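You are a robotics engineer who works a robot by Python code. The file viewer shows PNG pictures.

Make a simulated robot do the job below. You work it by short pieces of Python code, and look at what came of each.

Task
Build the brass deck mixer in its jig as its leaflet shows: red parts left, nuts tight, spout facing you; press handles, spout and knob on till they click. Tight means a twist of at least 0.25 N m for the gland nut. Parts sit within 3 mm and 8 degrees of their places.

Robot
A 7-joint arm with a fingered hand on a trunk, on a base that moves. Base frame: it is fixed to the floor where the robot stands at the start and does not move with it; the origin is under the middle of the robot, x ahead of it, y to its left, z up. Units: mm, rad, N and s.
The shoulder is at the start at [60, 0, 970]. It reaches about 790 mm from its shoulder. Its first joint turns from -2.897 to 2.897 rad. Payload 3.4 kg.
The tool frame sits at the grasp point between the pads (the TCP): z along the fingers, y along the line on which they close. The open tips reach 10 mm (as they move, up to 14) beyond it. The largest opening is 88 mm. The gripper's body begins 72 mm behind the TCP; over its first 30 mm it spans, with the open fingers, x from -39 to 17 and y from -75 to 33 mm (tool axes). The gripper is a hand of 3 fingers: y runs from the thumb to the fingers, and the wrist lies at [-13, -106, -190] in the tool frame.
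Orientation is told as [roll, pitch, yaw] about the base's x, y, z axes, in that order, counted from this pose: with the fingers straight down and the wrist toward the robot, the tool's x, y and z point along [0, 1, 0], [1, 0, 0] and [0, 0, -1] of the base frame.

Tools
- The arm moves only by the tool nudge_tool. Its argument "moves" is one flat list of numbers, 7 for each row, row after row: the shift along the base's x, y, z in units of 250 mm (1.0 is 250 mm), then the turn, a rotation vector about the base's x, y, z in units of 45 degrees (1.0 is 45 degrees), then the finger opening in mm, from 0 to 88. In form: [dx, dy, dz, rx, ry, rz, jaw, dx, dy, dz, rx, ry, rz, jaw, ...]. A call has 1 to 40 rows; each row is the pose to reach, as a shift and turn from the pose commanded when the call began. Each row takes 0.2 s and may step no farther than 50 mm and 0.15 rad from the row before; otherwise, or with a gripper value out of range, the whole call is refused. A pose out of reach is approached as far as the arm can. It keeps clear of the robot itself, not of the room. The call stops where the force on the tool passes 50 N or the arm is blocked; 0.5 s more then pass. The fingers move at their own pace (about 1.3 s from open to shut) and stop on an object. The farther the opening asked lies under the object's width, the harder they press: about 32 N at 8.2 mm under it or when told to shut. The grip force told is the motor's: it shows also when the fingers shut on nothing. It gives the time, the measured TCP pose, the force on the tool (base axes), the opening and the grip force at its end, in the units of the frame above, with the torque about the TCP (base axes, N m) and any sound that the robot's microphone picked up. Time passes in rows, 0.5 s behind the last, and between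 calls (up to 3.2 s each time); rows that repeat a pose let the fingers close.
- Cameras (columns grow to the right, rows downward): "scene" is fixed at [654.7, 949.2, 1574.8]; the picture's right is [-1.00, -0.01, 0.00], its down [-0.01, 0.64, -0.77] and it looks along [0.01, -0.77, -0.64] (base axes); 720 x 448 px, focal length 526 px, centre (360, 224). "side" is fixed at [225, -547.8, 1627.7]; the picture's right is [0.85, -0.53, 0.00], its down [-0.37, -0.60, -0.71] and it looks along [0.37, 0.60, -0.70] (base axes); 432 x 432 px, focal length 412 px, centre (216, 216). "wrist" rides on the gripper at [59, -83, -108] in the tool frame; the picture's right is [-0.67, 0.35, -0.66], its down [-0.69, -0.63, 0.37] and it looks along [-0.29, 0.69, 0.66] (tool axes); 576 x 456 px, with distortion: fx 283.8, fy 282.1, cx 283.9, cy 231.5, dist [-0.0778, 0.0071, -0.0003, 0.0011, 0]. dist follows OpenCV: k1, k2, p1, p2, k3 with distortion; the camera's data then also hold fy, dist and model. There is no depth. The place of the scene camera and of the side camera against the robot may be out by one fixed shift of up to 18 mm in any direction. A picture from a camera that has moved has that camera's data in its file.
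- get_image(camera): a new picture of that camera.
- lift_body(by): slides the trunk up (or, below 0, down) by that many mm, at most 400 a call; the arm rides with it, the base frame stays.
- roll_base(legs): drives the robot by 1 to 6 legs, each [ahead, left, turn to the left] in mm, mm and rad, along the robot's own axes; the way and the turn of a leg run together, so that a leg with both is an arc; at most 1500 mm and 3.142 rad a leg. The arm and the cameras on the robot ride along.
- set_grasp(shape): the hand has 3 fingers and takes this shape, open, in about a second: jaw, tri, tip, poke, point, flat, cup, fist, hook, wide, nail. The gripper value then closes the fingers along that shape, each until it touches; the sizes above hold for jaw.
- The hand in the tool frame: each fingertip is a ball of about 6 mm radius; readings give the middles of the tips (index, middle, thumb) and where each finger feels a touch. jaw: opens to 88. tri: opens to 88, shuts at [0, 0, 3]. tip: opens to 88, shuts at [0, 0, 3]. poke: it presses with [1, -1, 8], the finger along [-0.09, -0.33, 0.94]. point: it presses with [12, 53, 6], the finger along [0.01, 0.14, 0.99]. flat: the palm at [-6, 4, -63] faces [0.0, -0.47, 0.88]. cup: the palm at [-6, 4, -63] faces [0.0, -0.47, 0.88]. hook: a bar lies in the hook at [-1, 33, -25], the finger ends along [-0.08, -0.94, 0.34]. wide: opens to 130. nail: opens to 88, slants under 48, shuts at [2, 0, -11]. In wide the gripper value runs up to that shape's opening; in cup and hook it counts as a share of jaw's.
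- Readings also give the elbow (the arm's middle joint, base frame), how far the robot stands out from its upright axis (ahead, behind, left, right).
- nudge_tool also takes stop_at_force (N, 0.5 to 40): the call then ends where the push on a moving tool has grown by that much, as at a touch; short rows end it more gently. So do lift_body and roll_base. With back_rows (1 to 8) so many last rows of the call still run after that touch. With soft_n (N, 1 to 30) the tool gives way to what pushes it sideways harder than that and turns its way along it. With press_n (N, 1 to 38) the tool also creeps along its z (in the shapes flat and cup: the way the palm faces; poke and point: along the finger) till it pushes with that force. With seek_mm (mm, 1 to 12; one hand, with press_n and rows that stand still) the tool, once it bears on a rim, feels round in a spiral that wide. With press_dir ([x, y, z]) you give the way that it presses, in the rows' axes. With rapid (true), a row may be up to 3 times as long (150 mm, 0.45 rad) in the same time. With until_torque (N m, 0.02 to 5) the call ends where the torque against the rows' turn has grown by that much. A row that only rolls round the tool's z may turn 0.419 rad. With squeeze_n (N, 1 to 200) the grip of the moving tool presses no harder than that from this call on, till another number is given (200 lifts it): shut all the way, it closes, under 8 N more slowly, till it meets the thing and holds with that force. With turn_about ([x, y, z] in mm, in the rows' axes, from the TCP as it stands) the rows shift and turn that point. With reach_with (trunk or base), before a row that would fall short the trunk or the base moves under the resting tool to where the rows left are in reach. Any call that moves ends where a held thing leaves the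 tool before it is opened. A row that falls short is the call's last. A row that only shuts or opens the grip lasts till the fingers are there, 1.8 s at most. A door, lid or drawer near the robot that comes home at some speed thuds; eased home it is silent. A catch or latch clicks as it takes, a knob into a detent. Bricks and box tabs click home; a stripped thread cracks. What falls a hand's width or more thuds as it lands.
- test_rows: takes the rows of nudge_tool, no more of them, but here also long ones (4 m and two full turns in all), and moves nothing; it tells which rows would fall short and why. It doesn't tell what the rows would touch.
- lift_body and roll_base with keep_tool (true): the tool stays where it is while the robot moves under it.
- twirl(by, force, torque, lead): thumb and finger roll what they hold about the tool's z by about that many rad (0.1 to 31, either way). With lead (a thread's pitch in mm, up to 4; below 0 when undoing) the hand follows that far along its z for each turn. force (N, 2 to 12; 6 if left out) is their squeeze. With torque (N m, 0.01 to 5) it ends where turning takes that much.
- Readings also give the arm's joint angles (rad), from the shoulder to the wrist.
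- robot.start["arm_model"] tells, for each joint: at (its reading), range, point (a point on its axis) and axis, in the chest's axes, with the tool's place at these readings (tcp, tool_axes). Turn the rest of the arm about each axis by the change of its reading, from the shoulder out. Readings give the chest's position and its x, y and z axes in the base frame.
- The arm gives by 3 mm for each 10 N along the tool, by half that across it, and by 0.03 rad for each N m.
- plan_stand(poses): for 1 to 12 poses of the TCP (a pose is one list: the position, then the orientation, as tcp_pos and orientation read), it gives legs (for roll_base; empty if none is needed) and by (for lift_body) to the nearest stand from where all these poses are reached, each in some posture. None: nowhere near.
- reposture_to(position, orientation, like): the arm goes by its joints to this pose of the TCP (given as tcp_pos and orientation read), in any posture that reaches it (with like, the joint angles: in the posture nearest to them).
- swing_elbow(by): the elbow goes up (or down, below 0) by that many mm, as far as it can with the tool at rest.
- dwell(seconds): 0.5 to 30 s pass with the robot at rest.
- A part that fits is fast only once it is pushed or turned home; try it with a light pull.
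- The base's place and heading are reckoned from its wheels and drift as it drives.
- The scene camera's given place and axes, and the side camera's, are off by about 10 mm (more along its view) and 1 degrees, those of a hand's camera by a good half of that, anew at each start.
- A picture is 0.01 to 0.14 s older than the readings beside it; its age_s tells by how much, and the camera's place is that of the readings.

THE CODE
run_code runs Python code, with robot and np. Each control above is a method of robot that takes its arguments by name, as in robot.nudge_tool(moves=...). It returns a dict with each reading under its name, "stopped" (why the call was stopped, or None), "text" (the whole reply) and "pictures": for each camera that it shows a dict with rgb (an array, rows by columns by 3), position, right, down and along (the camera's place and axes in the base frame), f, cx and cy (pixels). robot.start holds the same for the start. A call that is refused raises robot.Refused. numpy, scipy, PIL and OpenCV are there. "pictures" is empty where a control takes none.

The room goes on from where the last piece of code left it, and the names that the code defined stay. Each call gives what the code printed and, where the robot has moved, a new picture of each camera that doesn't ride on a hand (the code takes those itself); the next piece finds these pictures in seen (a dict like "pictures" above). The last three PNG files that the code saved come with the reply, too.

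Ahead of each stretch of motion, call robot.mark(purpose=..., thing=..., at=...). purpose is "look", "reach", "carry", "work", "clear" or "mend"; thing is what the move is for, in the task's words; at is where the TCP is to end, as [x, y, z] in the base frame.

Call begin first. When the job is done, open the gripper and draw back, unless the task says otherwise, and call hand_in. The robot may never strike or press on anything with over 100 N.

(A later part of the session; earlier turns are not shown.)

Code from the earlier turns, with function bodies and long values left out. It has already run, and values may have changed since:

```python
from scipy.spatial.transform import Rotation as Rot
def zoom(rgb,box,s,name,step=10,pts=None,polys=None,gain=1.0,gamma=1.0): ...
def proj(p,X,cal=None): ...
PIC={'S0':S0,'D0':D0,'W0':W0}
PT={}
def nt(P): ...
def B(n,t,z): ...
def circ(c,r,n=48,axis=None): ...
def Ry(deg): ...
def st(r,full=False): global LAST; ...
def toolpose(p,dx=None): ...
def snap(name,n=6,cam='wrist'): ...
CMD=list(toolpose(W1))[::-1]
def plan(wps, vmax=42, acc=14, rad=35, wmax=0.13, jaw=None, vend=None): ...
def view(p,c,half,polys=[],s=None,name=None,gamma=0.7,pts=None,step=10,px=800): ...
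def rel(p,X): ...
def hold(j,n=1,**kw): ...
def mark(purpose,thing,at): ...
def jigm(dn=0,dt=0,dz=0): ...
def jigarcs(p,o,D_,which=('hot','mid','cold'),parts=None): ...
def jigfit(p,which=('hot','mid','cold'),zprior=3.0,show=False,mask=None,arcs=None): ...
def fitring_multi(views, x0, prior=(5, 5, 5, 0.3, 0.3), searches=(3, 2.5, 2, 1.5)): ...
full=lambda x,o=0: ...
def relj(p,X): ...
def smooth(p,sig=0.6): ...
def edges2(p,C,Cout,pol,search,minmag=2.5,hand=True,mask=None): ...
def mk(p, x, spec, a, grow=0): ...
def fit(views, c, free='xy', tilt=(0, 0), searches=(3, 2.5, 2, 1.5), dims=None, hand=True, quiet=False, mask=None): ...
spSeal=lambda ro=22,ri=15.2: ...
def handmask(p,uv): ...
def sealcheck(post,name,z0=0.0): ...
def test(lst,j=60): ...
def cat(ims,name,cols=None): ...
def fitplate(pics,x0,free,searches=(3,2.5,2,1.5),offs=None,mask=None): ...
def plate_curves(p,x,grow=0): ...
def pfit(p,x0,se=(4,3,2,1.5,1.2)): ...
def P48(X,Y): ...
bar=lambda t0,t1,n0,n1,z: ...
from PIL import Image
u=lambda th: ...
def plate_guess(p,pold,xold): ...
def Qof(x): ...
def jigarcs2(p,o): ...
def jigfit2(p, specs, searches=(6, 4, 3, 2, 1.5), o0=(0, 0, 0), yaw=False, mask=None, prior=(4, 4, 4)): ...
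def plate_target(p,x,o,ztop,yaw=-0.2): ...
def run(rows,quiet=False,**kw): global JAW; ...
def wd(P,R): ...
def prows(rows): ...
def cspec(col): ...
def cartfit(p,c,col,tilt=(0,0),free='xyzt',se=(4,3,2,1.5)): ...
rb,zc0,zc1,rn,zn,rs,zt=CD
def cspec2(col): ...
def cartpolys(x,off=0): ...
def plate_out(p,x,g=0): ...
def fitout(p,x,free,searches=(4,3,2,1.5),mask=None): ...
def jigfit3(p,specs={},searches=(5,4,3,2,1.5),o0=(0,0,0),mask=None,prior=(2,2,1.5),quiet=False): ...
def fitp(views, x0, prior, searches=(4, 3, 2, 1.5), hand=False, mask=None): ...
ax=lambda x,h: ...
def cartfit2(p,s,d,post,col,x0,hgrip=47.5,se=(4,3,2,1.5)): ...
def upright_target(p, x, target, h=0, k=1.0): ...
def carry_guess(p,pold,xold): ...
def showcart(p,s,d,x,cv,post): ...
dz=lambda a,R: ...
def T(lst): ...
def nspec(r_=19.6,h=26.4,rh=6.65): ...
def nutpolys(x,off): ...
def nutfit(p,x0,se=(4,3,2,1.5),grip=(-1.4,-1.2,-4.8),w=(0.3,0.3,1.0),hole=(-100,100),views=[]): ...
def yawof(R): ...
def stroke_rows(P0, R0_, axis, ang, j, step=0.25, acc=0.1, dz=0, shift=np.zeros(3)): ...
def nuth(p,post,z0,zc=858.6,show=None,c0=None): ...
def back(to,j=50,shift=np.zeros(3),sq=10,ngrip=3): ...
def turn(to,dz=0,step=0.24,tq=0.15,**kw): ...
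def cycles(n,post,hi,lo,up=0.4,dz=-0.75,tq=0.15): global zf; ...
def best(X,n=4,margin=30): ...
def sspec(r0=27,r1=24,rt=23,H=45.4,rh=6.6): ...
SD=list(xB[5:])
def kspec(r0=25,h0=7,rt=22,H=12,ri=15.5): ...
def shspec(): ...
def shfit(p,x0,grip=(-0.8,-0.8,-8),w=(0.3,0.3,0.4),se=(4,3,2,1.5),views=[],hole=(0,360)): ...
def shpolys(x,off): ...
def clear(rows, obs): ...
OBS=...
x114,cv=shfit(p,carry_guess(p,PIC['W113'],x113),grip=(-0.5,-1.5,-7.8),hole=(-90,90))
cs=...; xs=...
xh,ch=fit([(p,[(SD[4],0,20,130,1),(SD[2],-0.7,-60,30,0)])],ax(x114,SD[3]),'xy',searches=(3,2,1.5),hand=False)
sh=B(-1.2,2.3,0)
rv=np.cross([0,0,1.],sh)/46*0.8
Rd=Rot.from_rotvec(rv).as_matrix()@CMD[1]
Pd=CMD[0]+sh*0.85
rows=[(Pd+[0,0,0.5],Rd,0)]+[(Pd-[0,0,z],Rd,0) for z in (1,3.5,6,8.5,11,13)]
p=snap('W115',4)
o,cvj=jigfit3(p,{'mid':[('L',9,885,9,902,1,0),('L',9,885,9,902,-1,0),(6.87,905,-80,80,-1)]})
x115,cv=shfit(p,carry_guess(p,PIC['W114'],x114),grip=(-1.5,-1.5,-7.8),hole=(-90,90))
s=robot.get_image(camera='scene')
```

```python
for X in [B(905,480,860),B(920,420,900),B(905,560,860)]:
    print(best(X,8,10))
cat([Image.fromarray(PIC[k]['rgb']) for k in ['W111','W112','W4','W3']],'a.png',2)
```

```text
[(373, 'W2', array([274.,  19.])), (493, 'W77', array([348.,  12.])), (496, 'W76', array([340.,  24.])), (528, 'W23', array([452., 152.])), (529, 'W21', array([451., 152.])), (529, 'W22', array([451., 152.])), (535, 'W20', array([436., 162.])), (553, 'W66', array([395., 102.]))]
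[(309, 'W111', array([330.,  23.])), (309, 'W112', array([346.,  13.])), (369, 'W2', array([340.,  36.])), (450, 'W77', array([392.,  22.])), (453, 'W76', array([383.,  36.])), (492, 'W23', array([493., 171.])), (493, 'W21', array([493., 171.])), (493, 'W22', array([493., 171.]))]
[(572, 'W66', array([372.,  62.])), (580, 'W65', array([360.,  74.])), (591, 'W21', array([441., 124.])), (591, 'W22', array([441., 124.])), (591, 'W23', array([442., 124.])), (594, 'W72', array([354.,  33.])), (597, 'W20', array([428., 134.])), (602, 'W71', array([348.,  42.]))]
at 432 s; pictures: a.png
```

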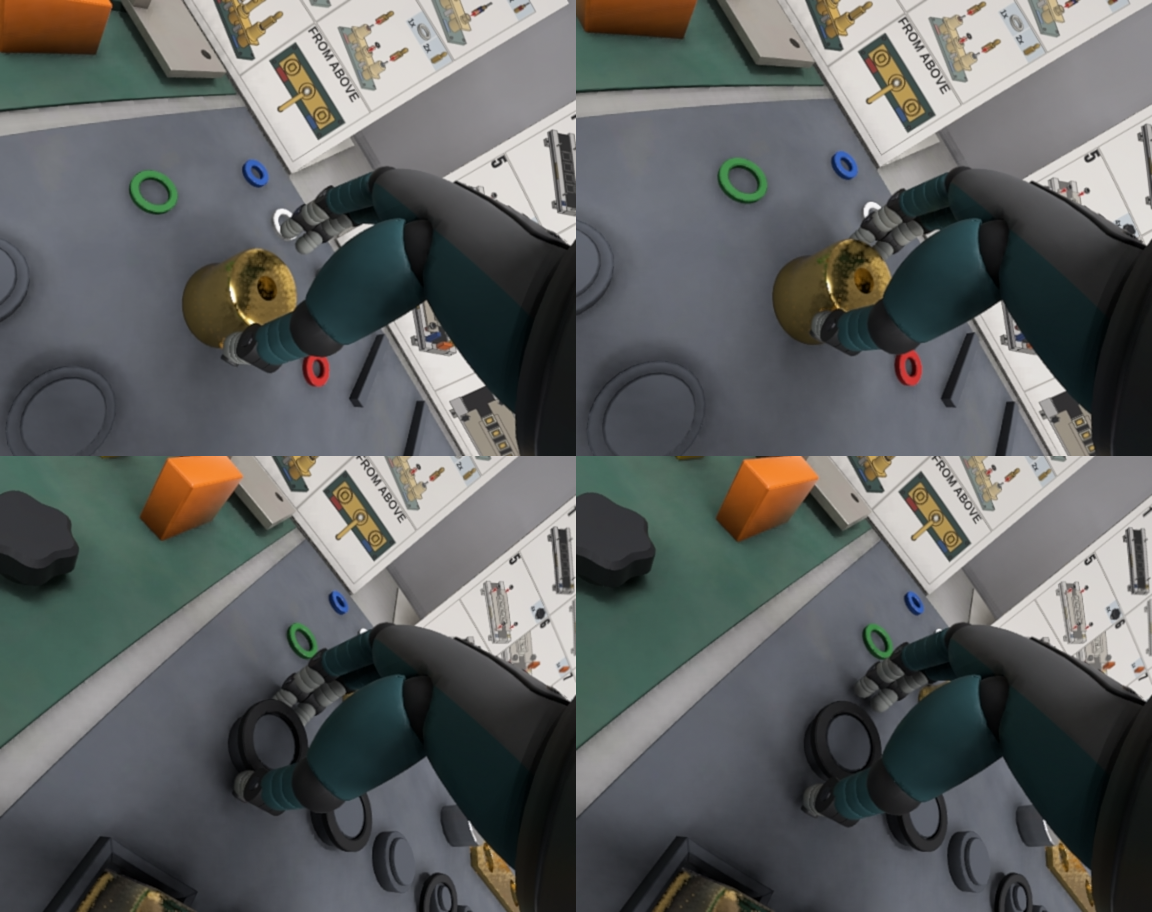

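```python
cat([zoom(PIC['W2']['rgb'],(200,0,576,200),4,None,step=0),zoom(PIC['W111']['rgb'],(200,0,576,170),4,None,step=0)],'a.png',1)
zoom(PIC['S0']['rgb'] if PIC['S0']['cam']=='side' else PIC['D0']['rgb'],(215,30,345,180),9,'b.png',step=0)
cat([view(PIC[k],PT[c],22,px=450,step=0) for k,c in [('W112','green'),('W111','green'),('W112','blue'),('W111','blue'),('W77','red'),('W112','red'),('W52','red'),('W111','white')]],'c.png',4)
```

```text
at 432 s; pictures: a.png, b.png, c.png
```

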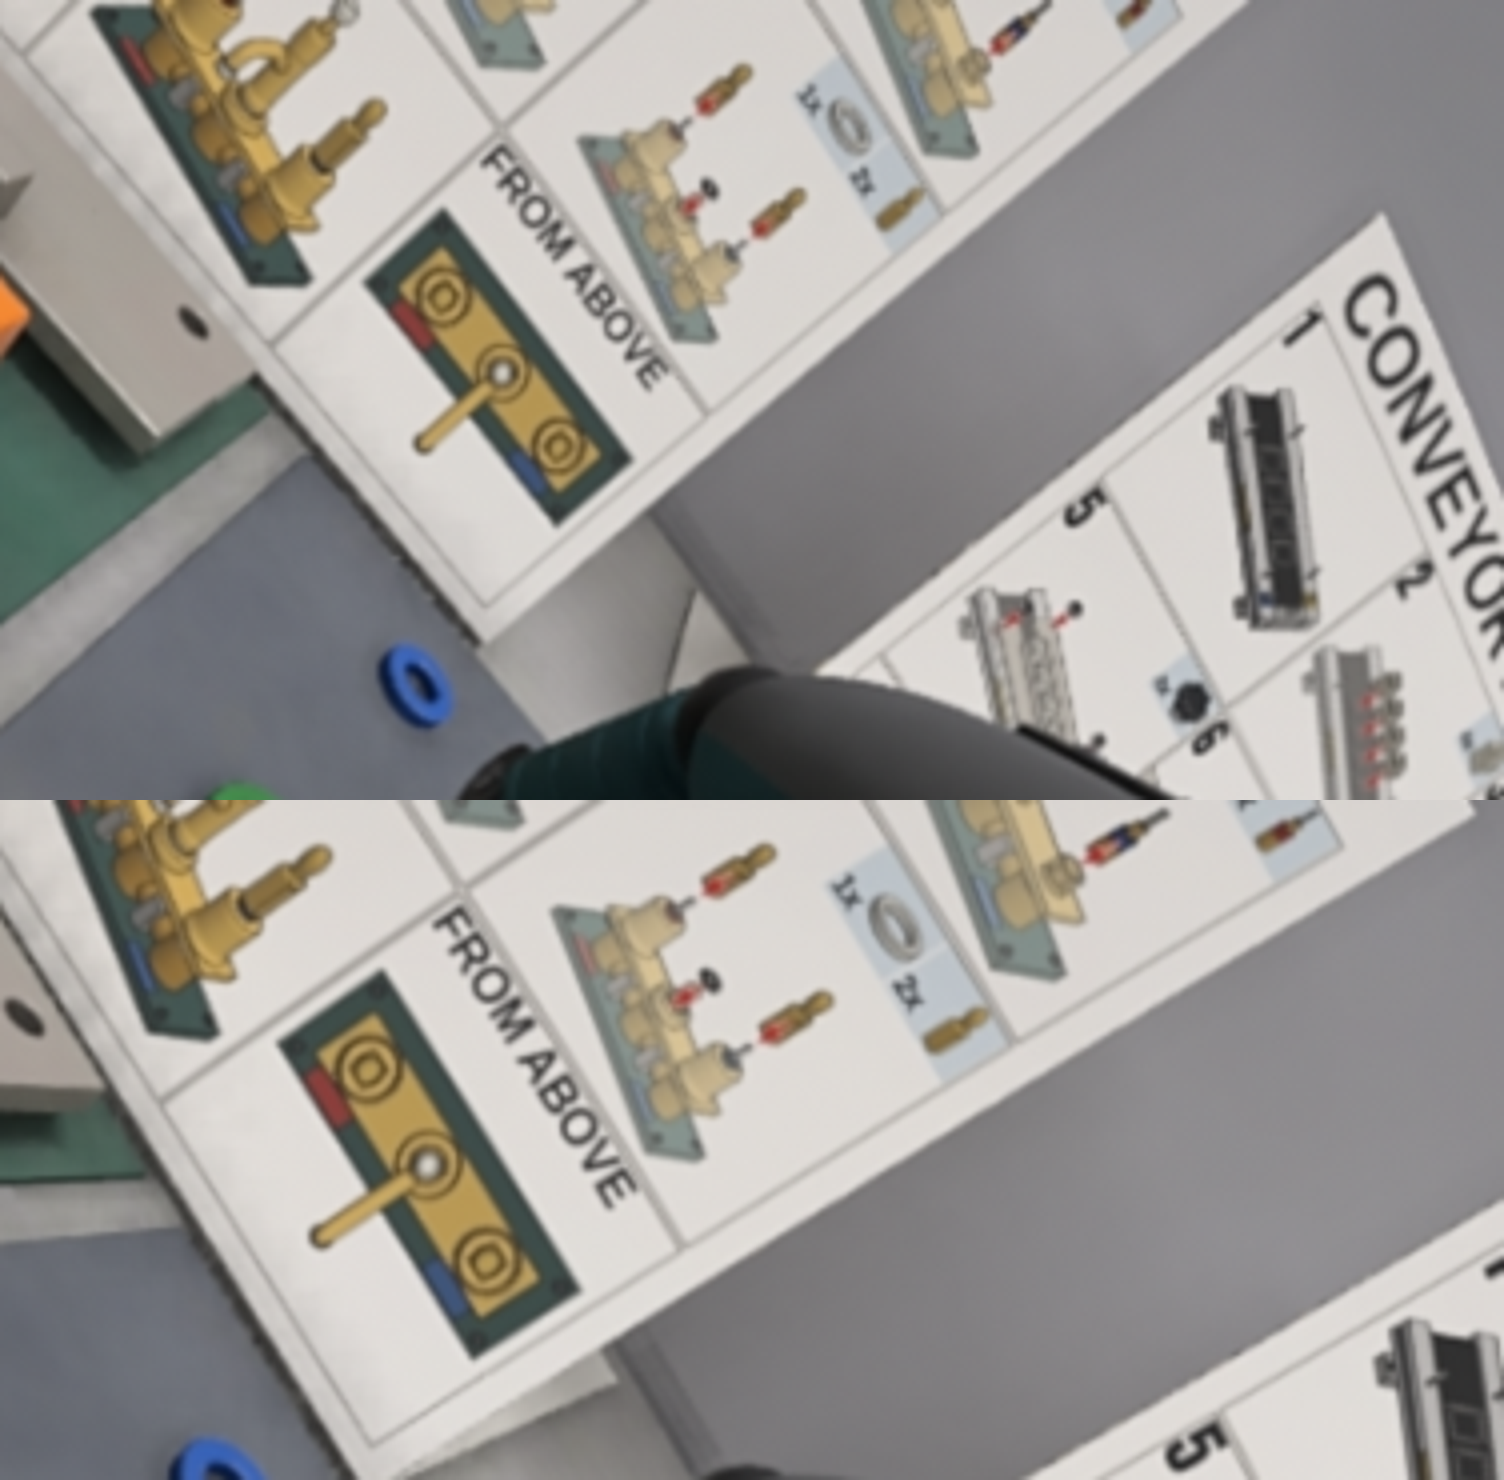

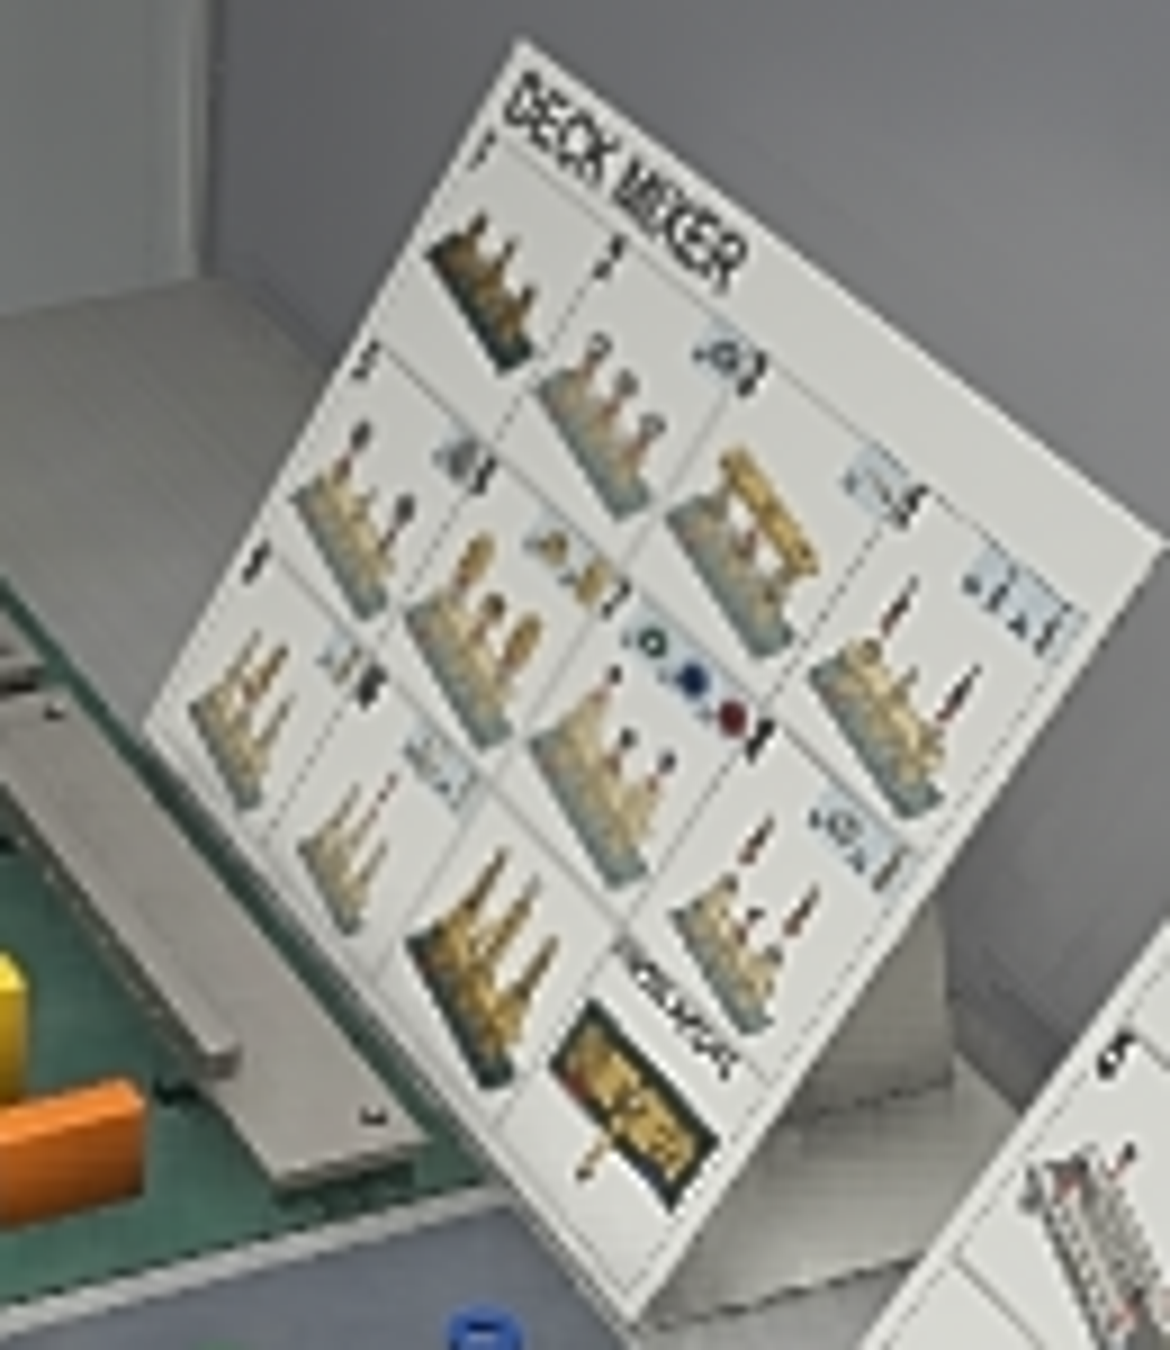

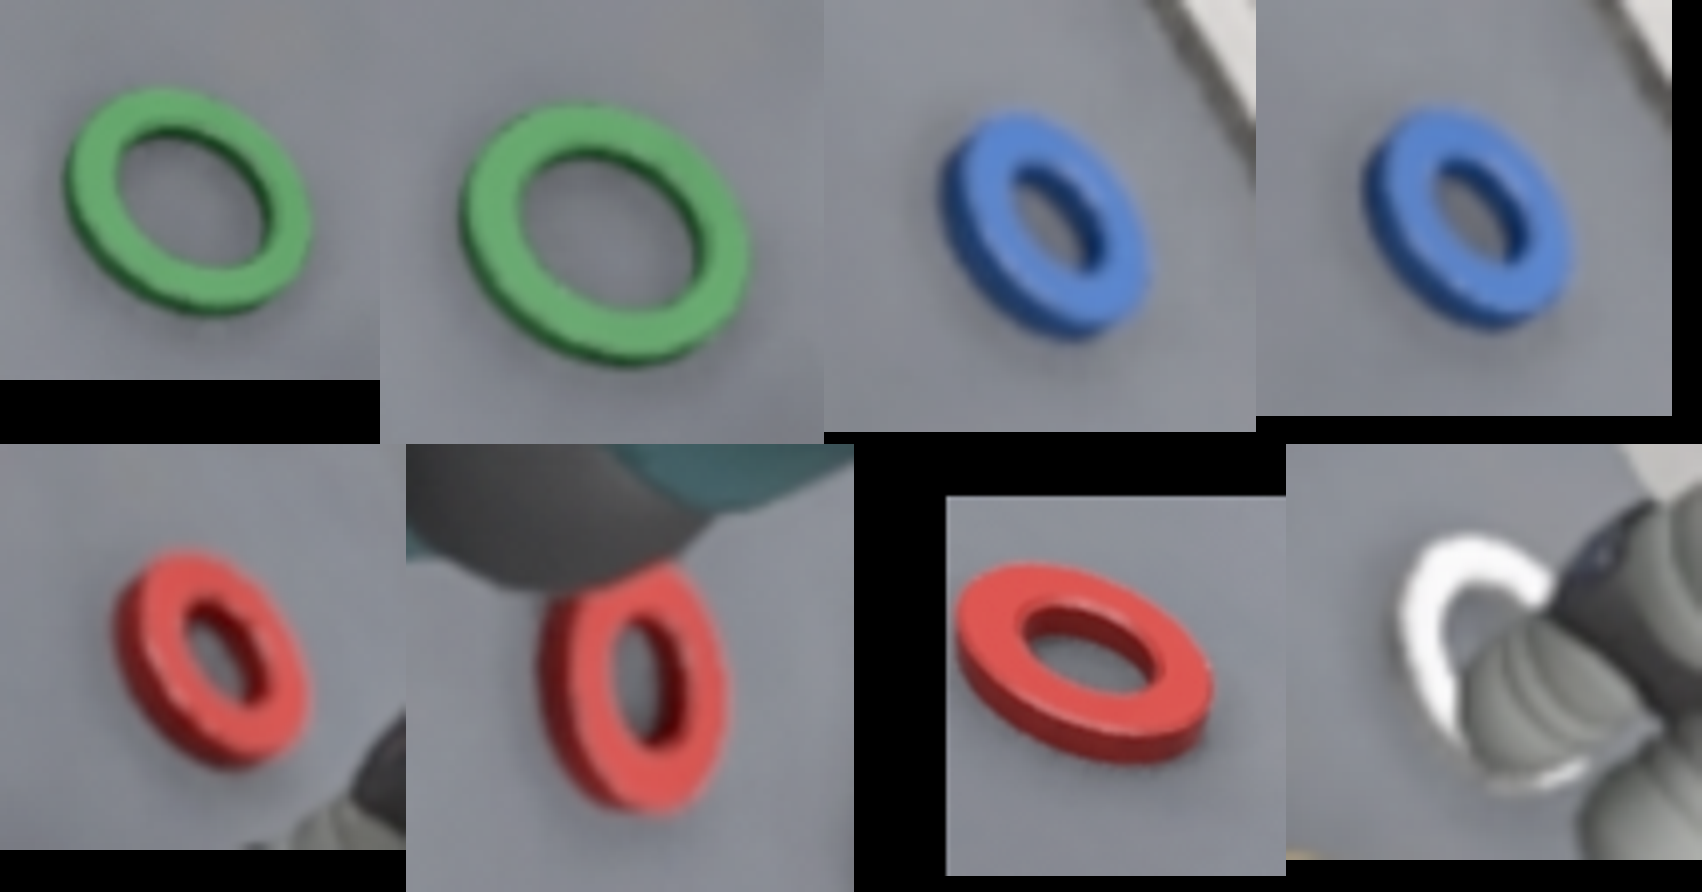

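```python
COL={'red':np.array([-2,1,1.]),'blue':np.array([1,0.1,-1.1]),'green':np.array([1,-2,1.]),'white':np.array([-1,-1,-1.])}
def ringspec(col):
    c=COL[col]
    return lambda ro,ri,h:[(ro,h,100,260,tuple(c)),(ro,0,-75,75,tuple(c) if col!='white' else 0),(ro-0.3,h,-60,60,-1),(ri,h,-75,75,tuple(-c)),(ri+0.3,h,120,240,1),(ri,0,135,225,tuple(-c) if col!='white' else 0)]
RD={}
ims=[]
for col,names,d0 in [('red',['W52','W77','W76','W112'],(12,6.3,4)),('blue',['W111','W112','W2'],(12,6.3,4)),('green',['W111','W112','W4'],(14.5,9.5,2.5)),('white',['W111','W13','W77'],(14.5,9.5,2.5))]:
    for nm in names:
        p=PIC[nm]; c0=PT[col].copy(); c0[2]=803.6
        # colour centroid as first guess
        try:
            x,cs=fit([(p,ringspec(col))],c0,'xy',dims=d0,searches=(6,4,3,2,1.5),quiet=True)
            print(col,nm,nt(x[:3]),x[5:])
            ims.append(view(p,x[:3],20,cs[0],px=400,step=0))
        except Exception as e: print(col,nm,e)
cat(ims,'a.png',4)
```

```text
red W52 [772.87 186.42 803.6 ] [12.81  6.45  4.12]
red W77 [772.08 186.22 803.6 ] [12.75  6.21  3.86]
red W76 [774.99 188.99 803.6 ] [12.92  6.36 -0.39]
red W112 [775.08 181.29 803.6 ] [13.06  6.43 -0.63]
blue W111 [837.83 340.16 803.6 ] [12.96  6.32 -0.39]
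blue W112 [838.21 340.33 803.6 ] [13.07  6.27 -0.52]
blue W2 [839.2  337.41 803.6 ] [12.89  5.84  0.2 ]
green W111 [741.06 353.25 803.6 ] [14.83  9.54  0.12]
green W112 [741.14 353.52 803.6 ] [14.97  9.6  -0.34]
green W4 [745.61 349.77 803.6 ] [15.14  9.35 -0.44]
white W111 [834.3  287.21 803.6 ] [15.14  9.57 -0.37]
white W13 [839.55 285.8  803.6 ] [15.28  8.85 -0.08]
white W77 [836.48 294.15 803.6 ] [15.44  8.83 -0.07]
at 432 s; pictures: a.png
```

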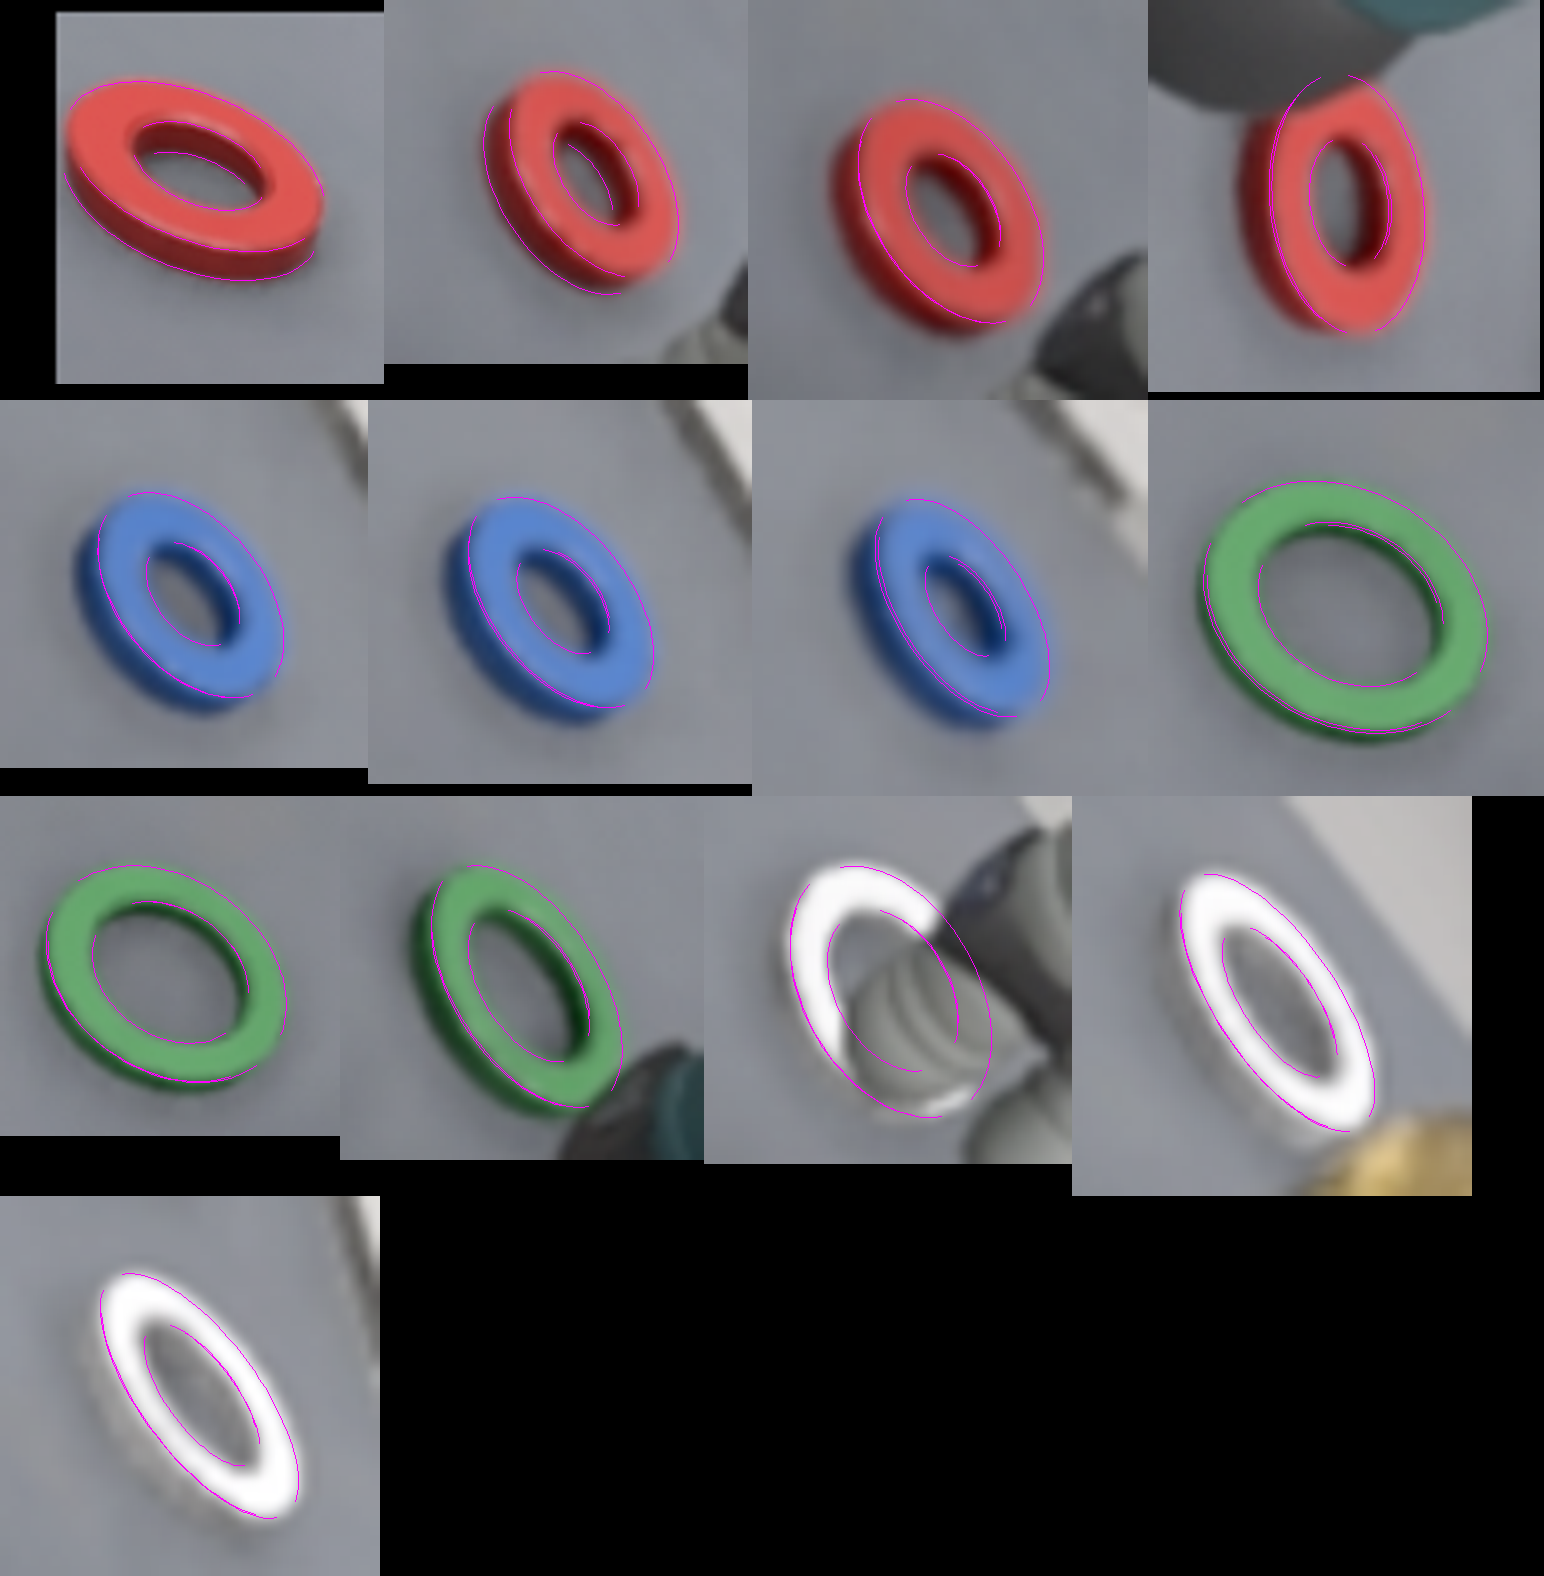

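```python
print(PIC['W112'].keys())
for k,p in PIC.items():
    if p['cam']=='wrist' and k[1:].isdigit() and int(k[1:])<45: print(k,p.get('tips').round(0).tolist() if p.get('tips') is not None else None, nt(toolpose(p)[1]).round(0))
```

```text
dict_keys(['position', 'right', 'down', 'along', 'f', 'cx', 'cy', 'fy', 'dist', 'model', 'age_s', 'rgb', 'flt', 'sd', 'cam', 'name', 'tcp', 'R', 'tips', 'cmd', 'R0', 't0', 'dx', 'sm0.6', 'hm2'])
W0 [[5.0, 48.0, 2.0], [-9.0, 50.0, 3.0], [1.0, -49.0, 1.0]] [ 349. -182. 1069.]
W1 [[5.0, 48.0, 2.0], [-9.0, 50.0, 3.0], [1.0, -49.0, 1.0]] [ 511.  -92. 1011.]
W2 [[5.0, 36.0, 4.0], [-9.0, 36.0, 3.0], [0.0, -38.0, 3.0]] [643. 344. 868.]
W3 [[5.0, 36.0, 4.0], [-9.0, 36.0, 3.0], [0.0, -38.0, 3.0]] [648. 342. 816.]
W4 [[5.0, 20.0, 3.0], [-9.0, 21.0, 3.0], [0.0, -29.0, 2.0]] [648. 342. 816.]
W5 [[5.0, 14.0, 3.0], [-8.0, 14.0, 2.0], [-1.0, -23.0, 2.0]] [526. 184. 897.]
W6 [[5.0, 14.0, 3.0], [-8.0, 14.0, 2.0], [0.0, -22.0, 2.0]] [526.  94. 916.]
W7 [[5.0, 14.0, 3.0], [-8.0, 14.0, 2.0], [0.0, -22.0, 2.0]] [528.  95. 882.]
W8 [[5.0, 30.0, 2.0], [-10.0, 31.0, 2.0], [-0.0, -31.0, 2.0]] [528.  96. 881.]
W9 [[5.0, 20.0, 4.0], [-9.0, 20.0, 4.0], [1.0, -20.0, 2.0]] [522.  95. 882.]
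W10 [[5.0, 30.0, 4.0], [-10.0, 30.0, 4.0], [1.0, -31.0, 3.0]] [521.  94. 855.]
W11 [[6.0, 36.0, 5.0], [-9.0, 36.0, 4.0], [0.0, -36.0, 3.0]] [526.  92. 864.]
W12 [[6.0, 36.0, 5.0], [-9.0, 36.0, 4.0], [0.0, -36.0, 3.0]] [645. 281. 843.]
W13 [[6.0, 36.0, 5.0], [-9.0, 36.0, 4.0], [0.0, -36.0, 3.0]] [645. 278. 818.]
W14 [[5.0, 23.0, 3.0], [-9.0, 23.0, 3.0], [-0.0, -29.0, 3.0]] [645. 277. 819.]
W15 [[5.0, 22.0, 2.0], [-9.0, 23.0, 3.0], [-0.0, -29.0, 3.0]] [524. 185. 897.]
W16 [[5.0, 23.0, 4.0], [-9.0, 23.0, 3.0], [2.0, -29.0, 3.0]] [526. 184. 889.]
W17 [[5.0, 23.0, 4.0], [-9.0, 23.0, 3.0], [1.0, -29.0, 2.0]] [526. 184. 882.]
W18 [[4.0, 21.0, 3.0], [-9.0, 23.0, 3.0], [0.0, -28.0, 3.0]] [525. 183. 857.]
W19 [[0.0, 50.0, 2.0], [-6.0, -3.0, -38.0], [-0.0, -50.0, 1.0]] [558. 177. 920.]
W20 [[-0.0, 32.0, 4.0], [-7.0, -3.0, -40.0], [-0.0, -33.0, 2.0]] [636. 149. 841.]
W21 [[-0.0, 32.0, 4.0], [-7.0, -3.0, -40.0], [-0.0, -33.0, 2.0]] [640. 149. 815.]
W22 [[0.0, 22.0, 3.0], [-7.0, -4.0, -47.0], [0.0, -22.0, 2.0]] [640. 149. 815.]
W23 [[0.0, 34.0, 3.0], [-7.0, -3.0, -40.0], [-0.0, -35.0, 2.0]] [640. 149. 815.]
W24 [[0.0, 29.0, -10.0], [-7.0, -3.0, -40.0], [-0.0, -30.0, -9.0]] [641. 148. 832.]
W25 [[-0.0, 30.0, -10.0], [-6.0, -3.0, -39.0], [-0.0, -31.0, -11.0]] [642. 149. 804.]
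W26 [[1.0, 25.0, -10.0], [-7.0, -2.0, -41.0], [-0.0, -26.0, -12.0]] [643. 149. 799.]
W27 [[1.0, 25.0, -10.0], [-7.0, -3.0, -46.0], [-1.0, -26.0, -11.0]] [642. 148. 833.]
W28 [[1.0, 25.0, -10.0], [-6.0, -2.0, -46.0], [-1.0, -26.0, -11.0]] [524.   3. 889.]
W29 [[1.0, 25.0, -10.0], [-6.0, -2.0, -46.0], [-1.0, -26.0, -11.0]] [522.   2. 881.]
W30 [[1.0, 25.0, -10.0], [-6.0, -2.0, -46.0], [1.0, -25.0, -11.0]] [523.   4. 873.]
W31 [[-1.0, 33.0, -6.0], [-7.0, -3.0, -40.0], [0.0, -34.0, -8.0]] [524.   4. 873.]
W32 [[-1.0, 33.0, -6.0], [-7.0, -3.0, -40.0], [0.0, -34.0, -8.0]] [555. -19. 875.]
W33 [[1.0, 22.0, -11.0], [-7.0, -3.0, -40.0], [0.0, -24.0, -11.0]] [523.   2. 884.]
W34 [[1.0, 22.0, -11.0], [-7.0, -3.0, -40.0], [2.0, -23.0, -12.0]] [525.   2. 864.]
W35 [[5.0, 41.0, 3.0], [-10.0, 41.0, 3.0], [0.0, -40.0, 3.0]] [723. -72. 842.]
W36 [[6.0, 37.0, 4.0], [-8.0, 38.0, 3.0], [-1.0, -39.0, 3.0]] [725. -71. 812.]
W37 [[5.0, 32.0, 3.0], [-9.0, 31.0, 3.0], [-0.0, -32.0, 3.0]] [725. -71. 812.]
W38 [[5.0, 15.0, 3.0], [-10.0, 18.0, 3.0], [0.0, -15.0, 2.0]] [725. -71. 821.]
W39 [[0.0, 35.0, -4.0], [-8.0, -3.0, -39.0], [-0.0, -36.0, -5.0]] [724. -71. 818.]
W40 [[0.0, 33.0, -9.0], [-6.0, -3.0, -45.0], [1.0, -33.0, -9.0]] [724. -72. 801.]
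W41 [[1.0, 31.0, -10.0], [-7.0, -2.0, -49.0], [-0.0, -32.0, -11.0]] [725. -72. 799.]
W42 [[1.0, 29.0, -10.0], [-7.0, -2.0, -49.0], [0.0, -33.0, -9.0]] [725. -72. 807.]
W43 [[2.0, 13.0, -10.0], [-7.0, -3.0, -41.0], [2.0, -17.0, -11.0]] [724. -72. 812.]
W44 [[5.0, 37.0, 4.0], [-9.0, 38.0, 3.0], [-0.0, -38.0, 2.0]] [725. -71. 819.]
at 432 s; pictures: none, as the robot has not moved
```

```python
ims=[]
for k in ['W24','W26','W27','W29','W33','W43']:
    p=PIC[k]; R,t=toolpose(p)
    L=[(np.array([t+R@np.array([x_,0,z]) for z in np.linspace(0,-40,9)]),c) for x_,c in ((2,(255,0,255)),(8,(0,255,0)))]
    pts=[tuple(proj(p,t+R@x)) for x in p['tips']]
    ims.append(zoom(p['rgb'],(200,150,440,390),2,None,step=0,gamma=0.6,polys=[(proj(p,P),c) for P,c in L],pts=pts).resize((600,600),Image.BICUBIC))
cat(ims,'a.png',3)
print([ (k,p['tips'].round(0).tolist()[1], nt(p['tcp']).round(0)) for k,p in PIC.items() if p['cam']!='wrist'])
```

```text
Traceback (most recent call last):
  File "code190", line 8, in <module>
    print([ (k,p['tips'].round(0).tolist()[1], nt(p['tcp']).round(0)) for k,p in PIC.items() if p['cam']!='wrist'])
               ~^^^^^^^^
KeyError: 'tips'
at 432 s; pictures: a.png
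```

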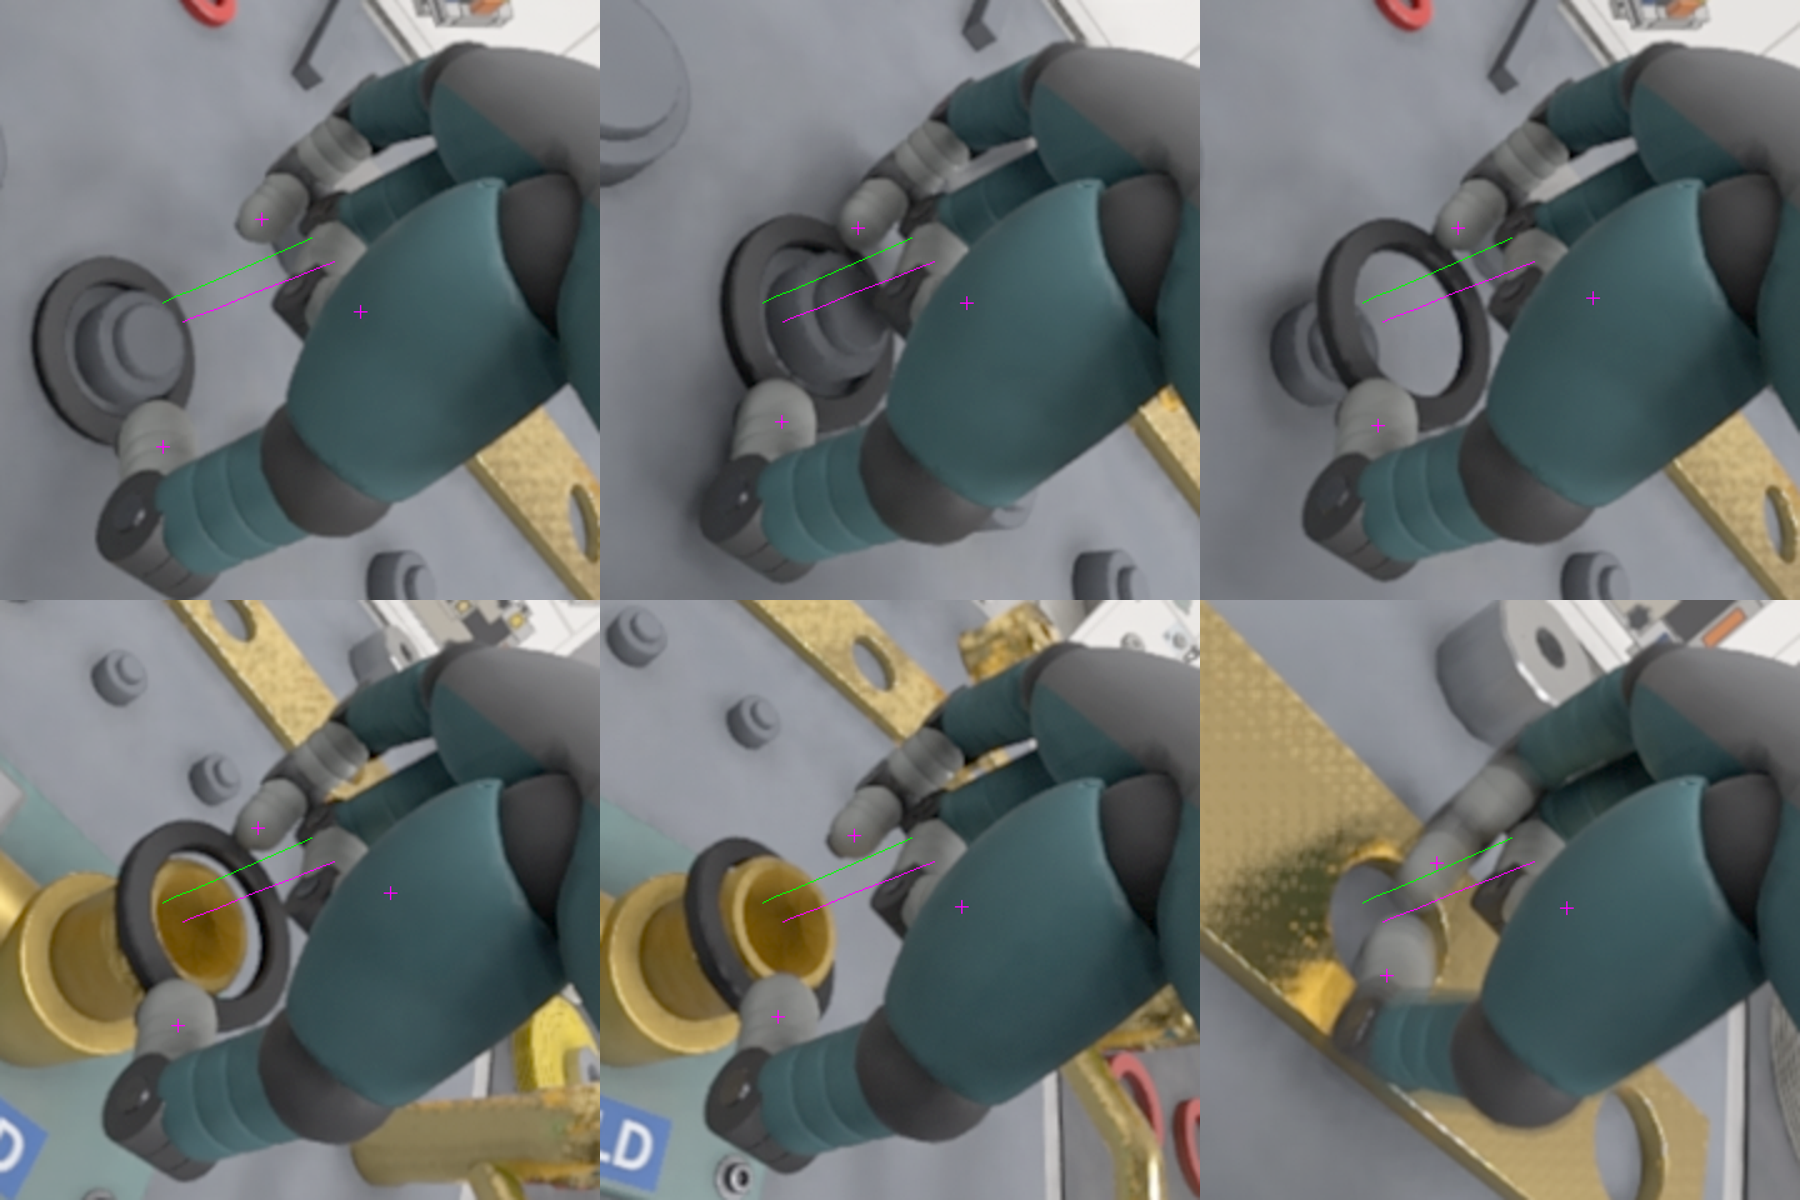

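```python
P0=CMD[0].copy(); R0_=CMD[1].copy()
RR=B(772.3,186.3,803.6)
Rr=Ry(15)
hov=RR-Rr@np.array([1.5,-0.5,0])+[0,0,42]
mark('clear','HOT shroud',P0+[0,0,55])
r=hold(62,1,squeeze_n=200)
rows=plan([(P0+[0,0,62],Ry(25),18),(B(660,186,955),Ry(20),60),(hov,Rr)],jaw=lambda u:62+min(1,max(0,u-1))*22)
prows(rows); clear(rows,{k:OBS[k] for k in ['hotstem','spig']})
p=snap('W116')
view(p,B(523.6,183.2,905),70,name='a.png',step=0)
```

```text
t=433.6 pos=[546.5  90.5 900.7] nt=[522.1 185.1] ori=[-2.8  0.1 25.5] F=[-0.3, -0.5, 0.5] T=[-0.02, -0.03, -0.03] gap=62.3 ff=0.0 tips [[5.4, 36.2, 3.5], [-8.6, 37.5, 4.1], [0.1, -37.5, 3.4]] | mean force: [0.26, -0.07, -0.06] ; joints allow a turn about the tool's z of: [0.0, -2.967] | stopped: None
   cmd nt [522.52 185.02 900.8 ] err [-0.4  0.2 -0.1] rows 1 q [0.494, -0.548, 0.367, 2.388, 0.595, 0.719, -0.744] chest z 908.6
[522.5 185.  911. ] yaw 25.8 j 62 wd 211
[522.5 185.  935.5] yaw 25.4 j 62 wd 212
[539.7 185.1 961.8] yaw 24.4 j 65 wd 229
[579.8 185.4 959.5] yaw 22.9 j 71 wd 268
[619.8 185.7 956.1] yaw 21.5 j 78 wd 307
[658.1 185.8 944.4] yaw 20.0 j 84 wd 344
[692.1 185.7 923.1] yaw 18.6 j 84 wd 377
[721.4 185.4 895.6] yaw 17.3 j 84 wd 405
[748.2 185.2 869.7] yaw 16.1 j 84 wd 431
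[765.8 185.  852.7] yaw 15.3 j 84 wd 448
[773.2 185.  845.6] yaw 15.0 j 84 wd 455
   clearance hotstem 14 (3, array([ 20., -40.,  10.]))
   clearance spig 50 (0, array([-24., -40.,  10.]))
at 434 s; pictures: scene, side, a.png
```

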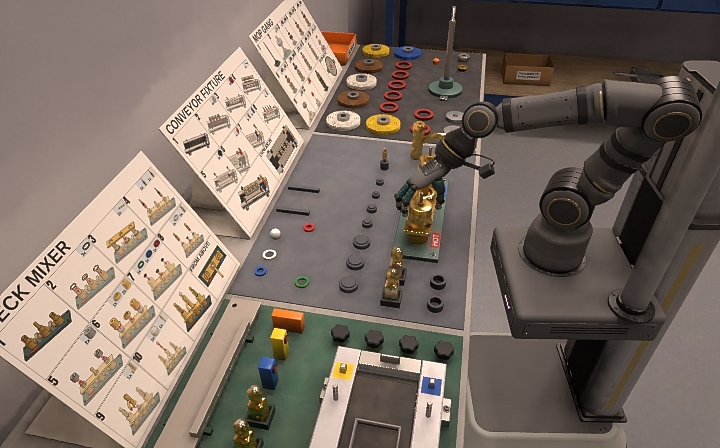

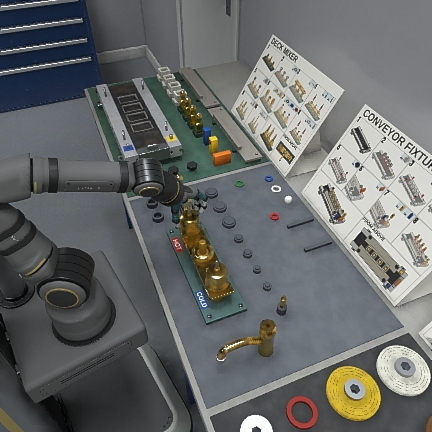

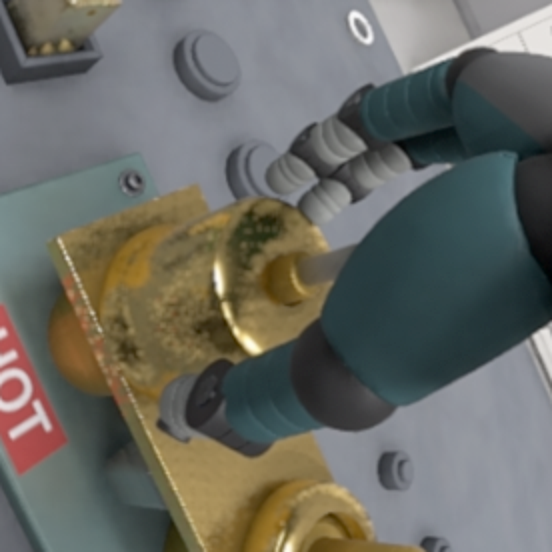

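```python
mark('reach','red ring',RR)
r=run(rows)
r=robot.set_grasp(shape='nail'); st(r); JAW=88
p=snap('W117')
RS={'red':ringspec('red')(12.7,6.25,4.0),'blue':ringspec('blue')(12.7,6.25,4.0),'green':ringspec('green')(14.7,9.45,3.0),'white':ringspec('white')(14.7,9.45,3.0)}
x,cs=fit([(p,ringspec('red'))],RR,'xy',dims=(12.7,6.25,4),searches=(4,3,2,1.5))
x2,cs2=fit([(p,RS['red'])],x[:3],'xyz')
cat([Image.fromarray(p['rgb']),view(p,x[:3],22,cs[0],px=456,step=0)],'a.png')
```

```text
t=436.3 pos=[796.1  46.3 845. ] nt=[775.6 185.5] ori=[-0.3  0.2 14.6] F=[-0.5, -0.4, 0.2] T=[-0.02, -0.05, 0.01] gap=79.6 ff=0.1 tips [[5.2, 47.5, 2.7], [-10.0, 48.4, 3.0], [0.5, -47.6, 2.0]] | joints allow a turn about the tool's z of: [1.571, -1.222] | stopped: None
   cmd nt [773.17 184.98 845.6 ] err [ 2.45  0.09 -0.6 ] rows 11 q [0.379, 0.536, 0.405, 1.449, -0.199, 0.562, -0.037] chest z 909.6
t=437.2 pos=[795.9  46.4 844.7] nt=[775.4 185.6] ori=[-0.3  0.2 14.6] F=[0.7, 0.0, 0.3] T=[0.0, -0.01, -0.02] gap=81.7 ff=0.3 tips [[-0.7, 48.7, 1.9], [-8.6, -2.6, -36.9], [0.3, -50.0, 0.6]] |  | stopped: None
fit nt [772.05 185.42 803.6 ]  in tool [ 1.49 -2.43 41.26] dims [12.65  6.49  3.61] res 0.13 n 193
fit nt [772.33 185.31 802.9 ]  in tool [ 1.32 -2.18 41.96]  res 0.14 n 189
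at 438 s; pictures: scene, side, a.png
```

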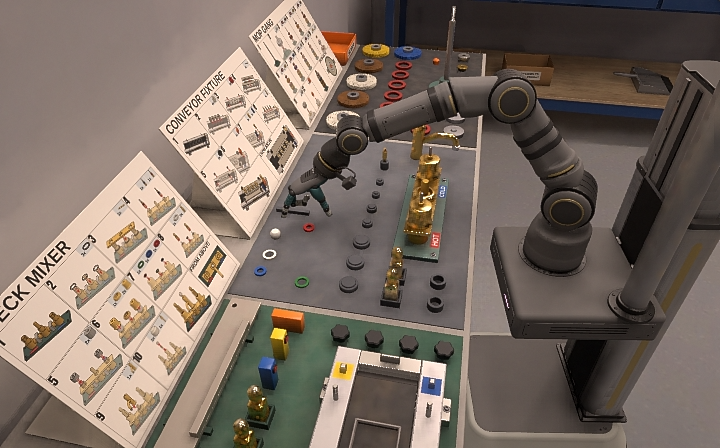

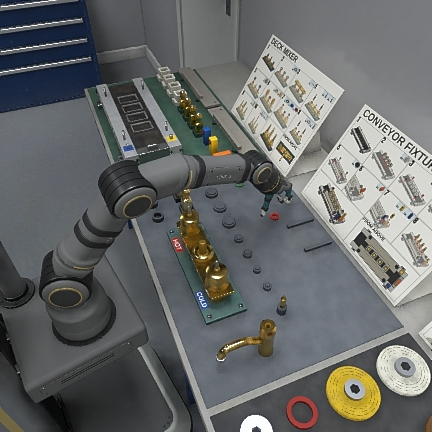

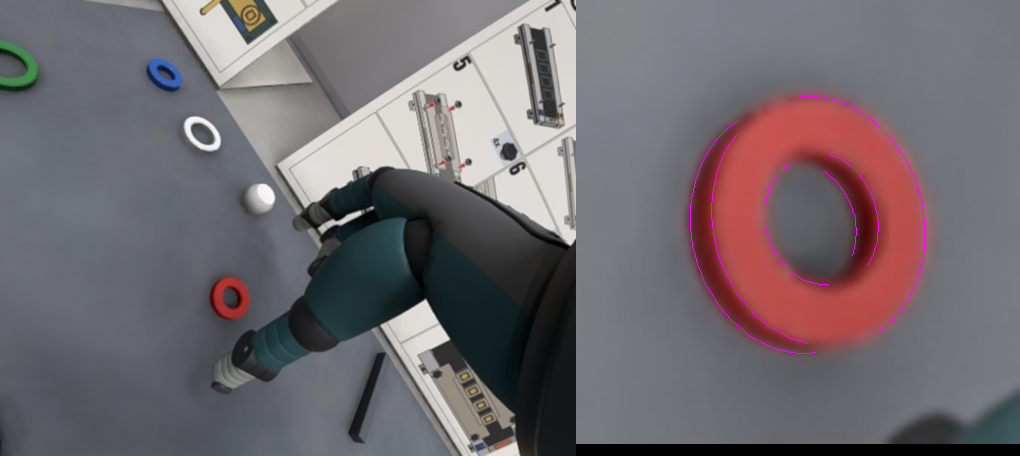

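```python
def descend(p,X,off,ztool,jaw,fr=(0.07,0.21,0.41,0.63,0.83,0.96,1.0),**kw):
    # bring the point X (seen in p) to tool coordinates (off[0],off[1],ztool)
    R,t=toolpose(p); tgt=rel(p,np.asarray(X)-R@np.array([off[0],off[1],ztool]))
    P=CMD[0].copy(); d=tgt-P
    rows=[(P+np.array([d[0]*min(1,f*1.6),d[1]*min(1,f*1.6),d[2]*f]),CMD[1],jaw) for f in fr]
    return run(rows,**kw)
r=descend(p,x[:3],(1.5,-0.5),0.5,35)
p=snap('W118')
x,cs=fit([(p,RS['red'])],x[:3],'xy',searches=(4,3,2,1.5))
x2,cs2=fit([(p,RS['red'])],x[:3],'xyz')
R,t=toolpose(p)
cat([view(p,x[:3],40,cs[0],px=800,step=0,pts=[tuple(proj(p,t+R@q)) for q in p['tips']])],'a.png')
```

```text
t=441.7 pos=[790.6  45.8 803.3] nt=[770.2 184. ] ori=[-0.3  0.2 14.6] F=[0.4, 0.0, -0.1] T=[0.01, 0.02, -0.02] gap=35.3 ff=0.0 tips [[1.1, 23.6, -11.3], [-9.0, -3.4, -39.7], [0.3, -23.3, -11.0]] | joints allow a turn about the tool's z of: [1.745, -1.222] | stopped: None
   cmd nt [771.27 184.22 804.85] err [-1.04  0.01 -1.55] rows 7 q [0.363, 0.571, 0.375, 1.532, -0.218, 0.44, -0.019] chest z 909.6
fit nt [771.66 185.08 803.6 ]  in tool [0.64 1.46 0.16]  res 0.25 n 170
fit nt [770.96 185.3  804.35]  in tool [ 1.02  0.83 -0.59]  res 0.13 n 171
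at 442 s; pictures: scene, side, a.png
```

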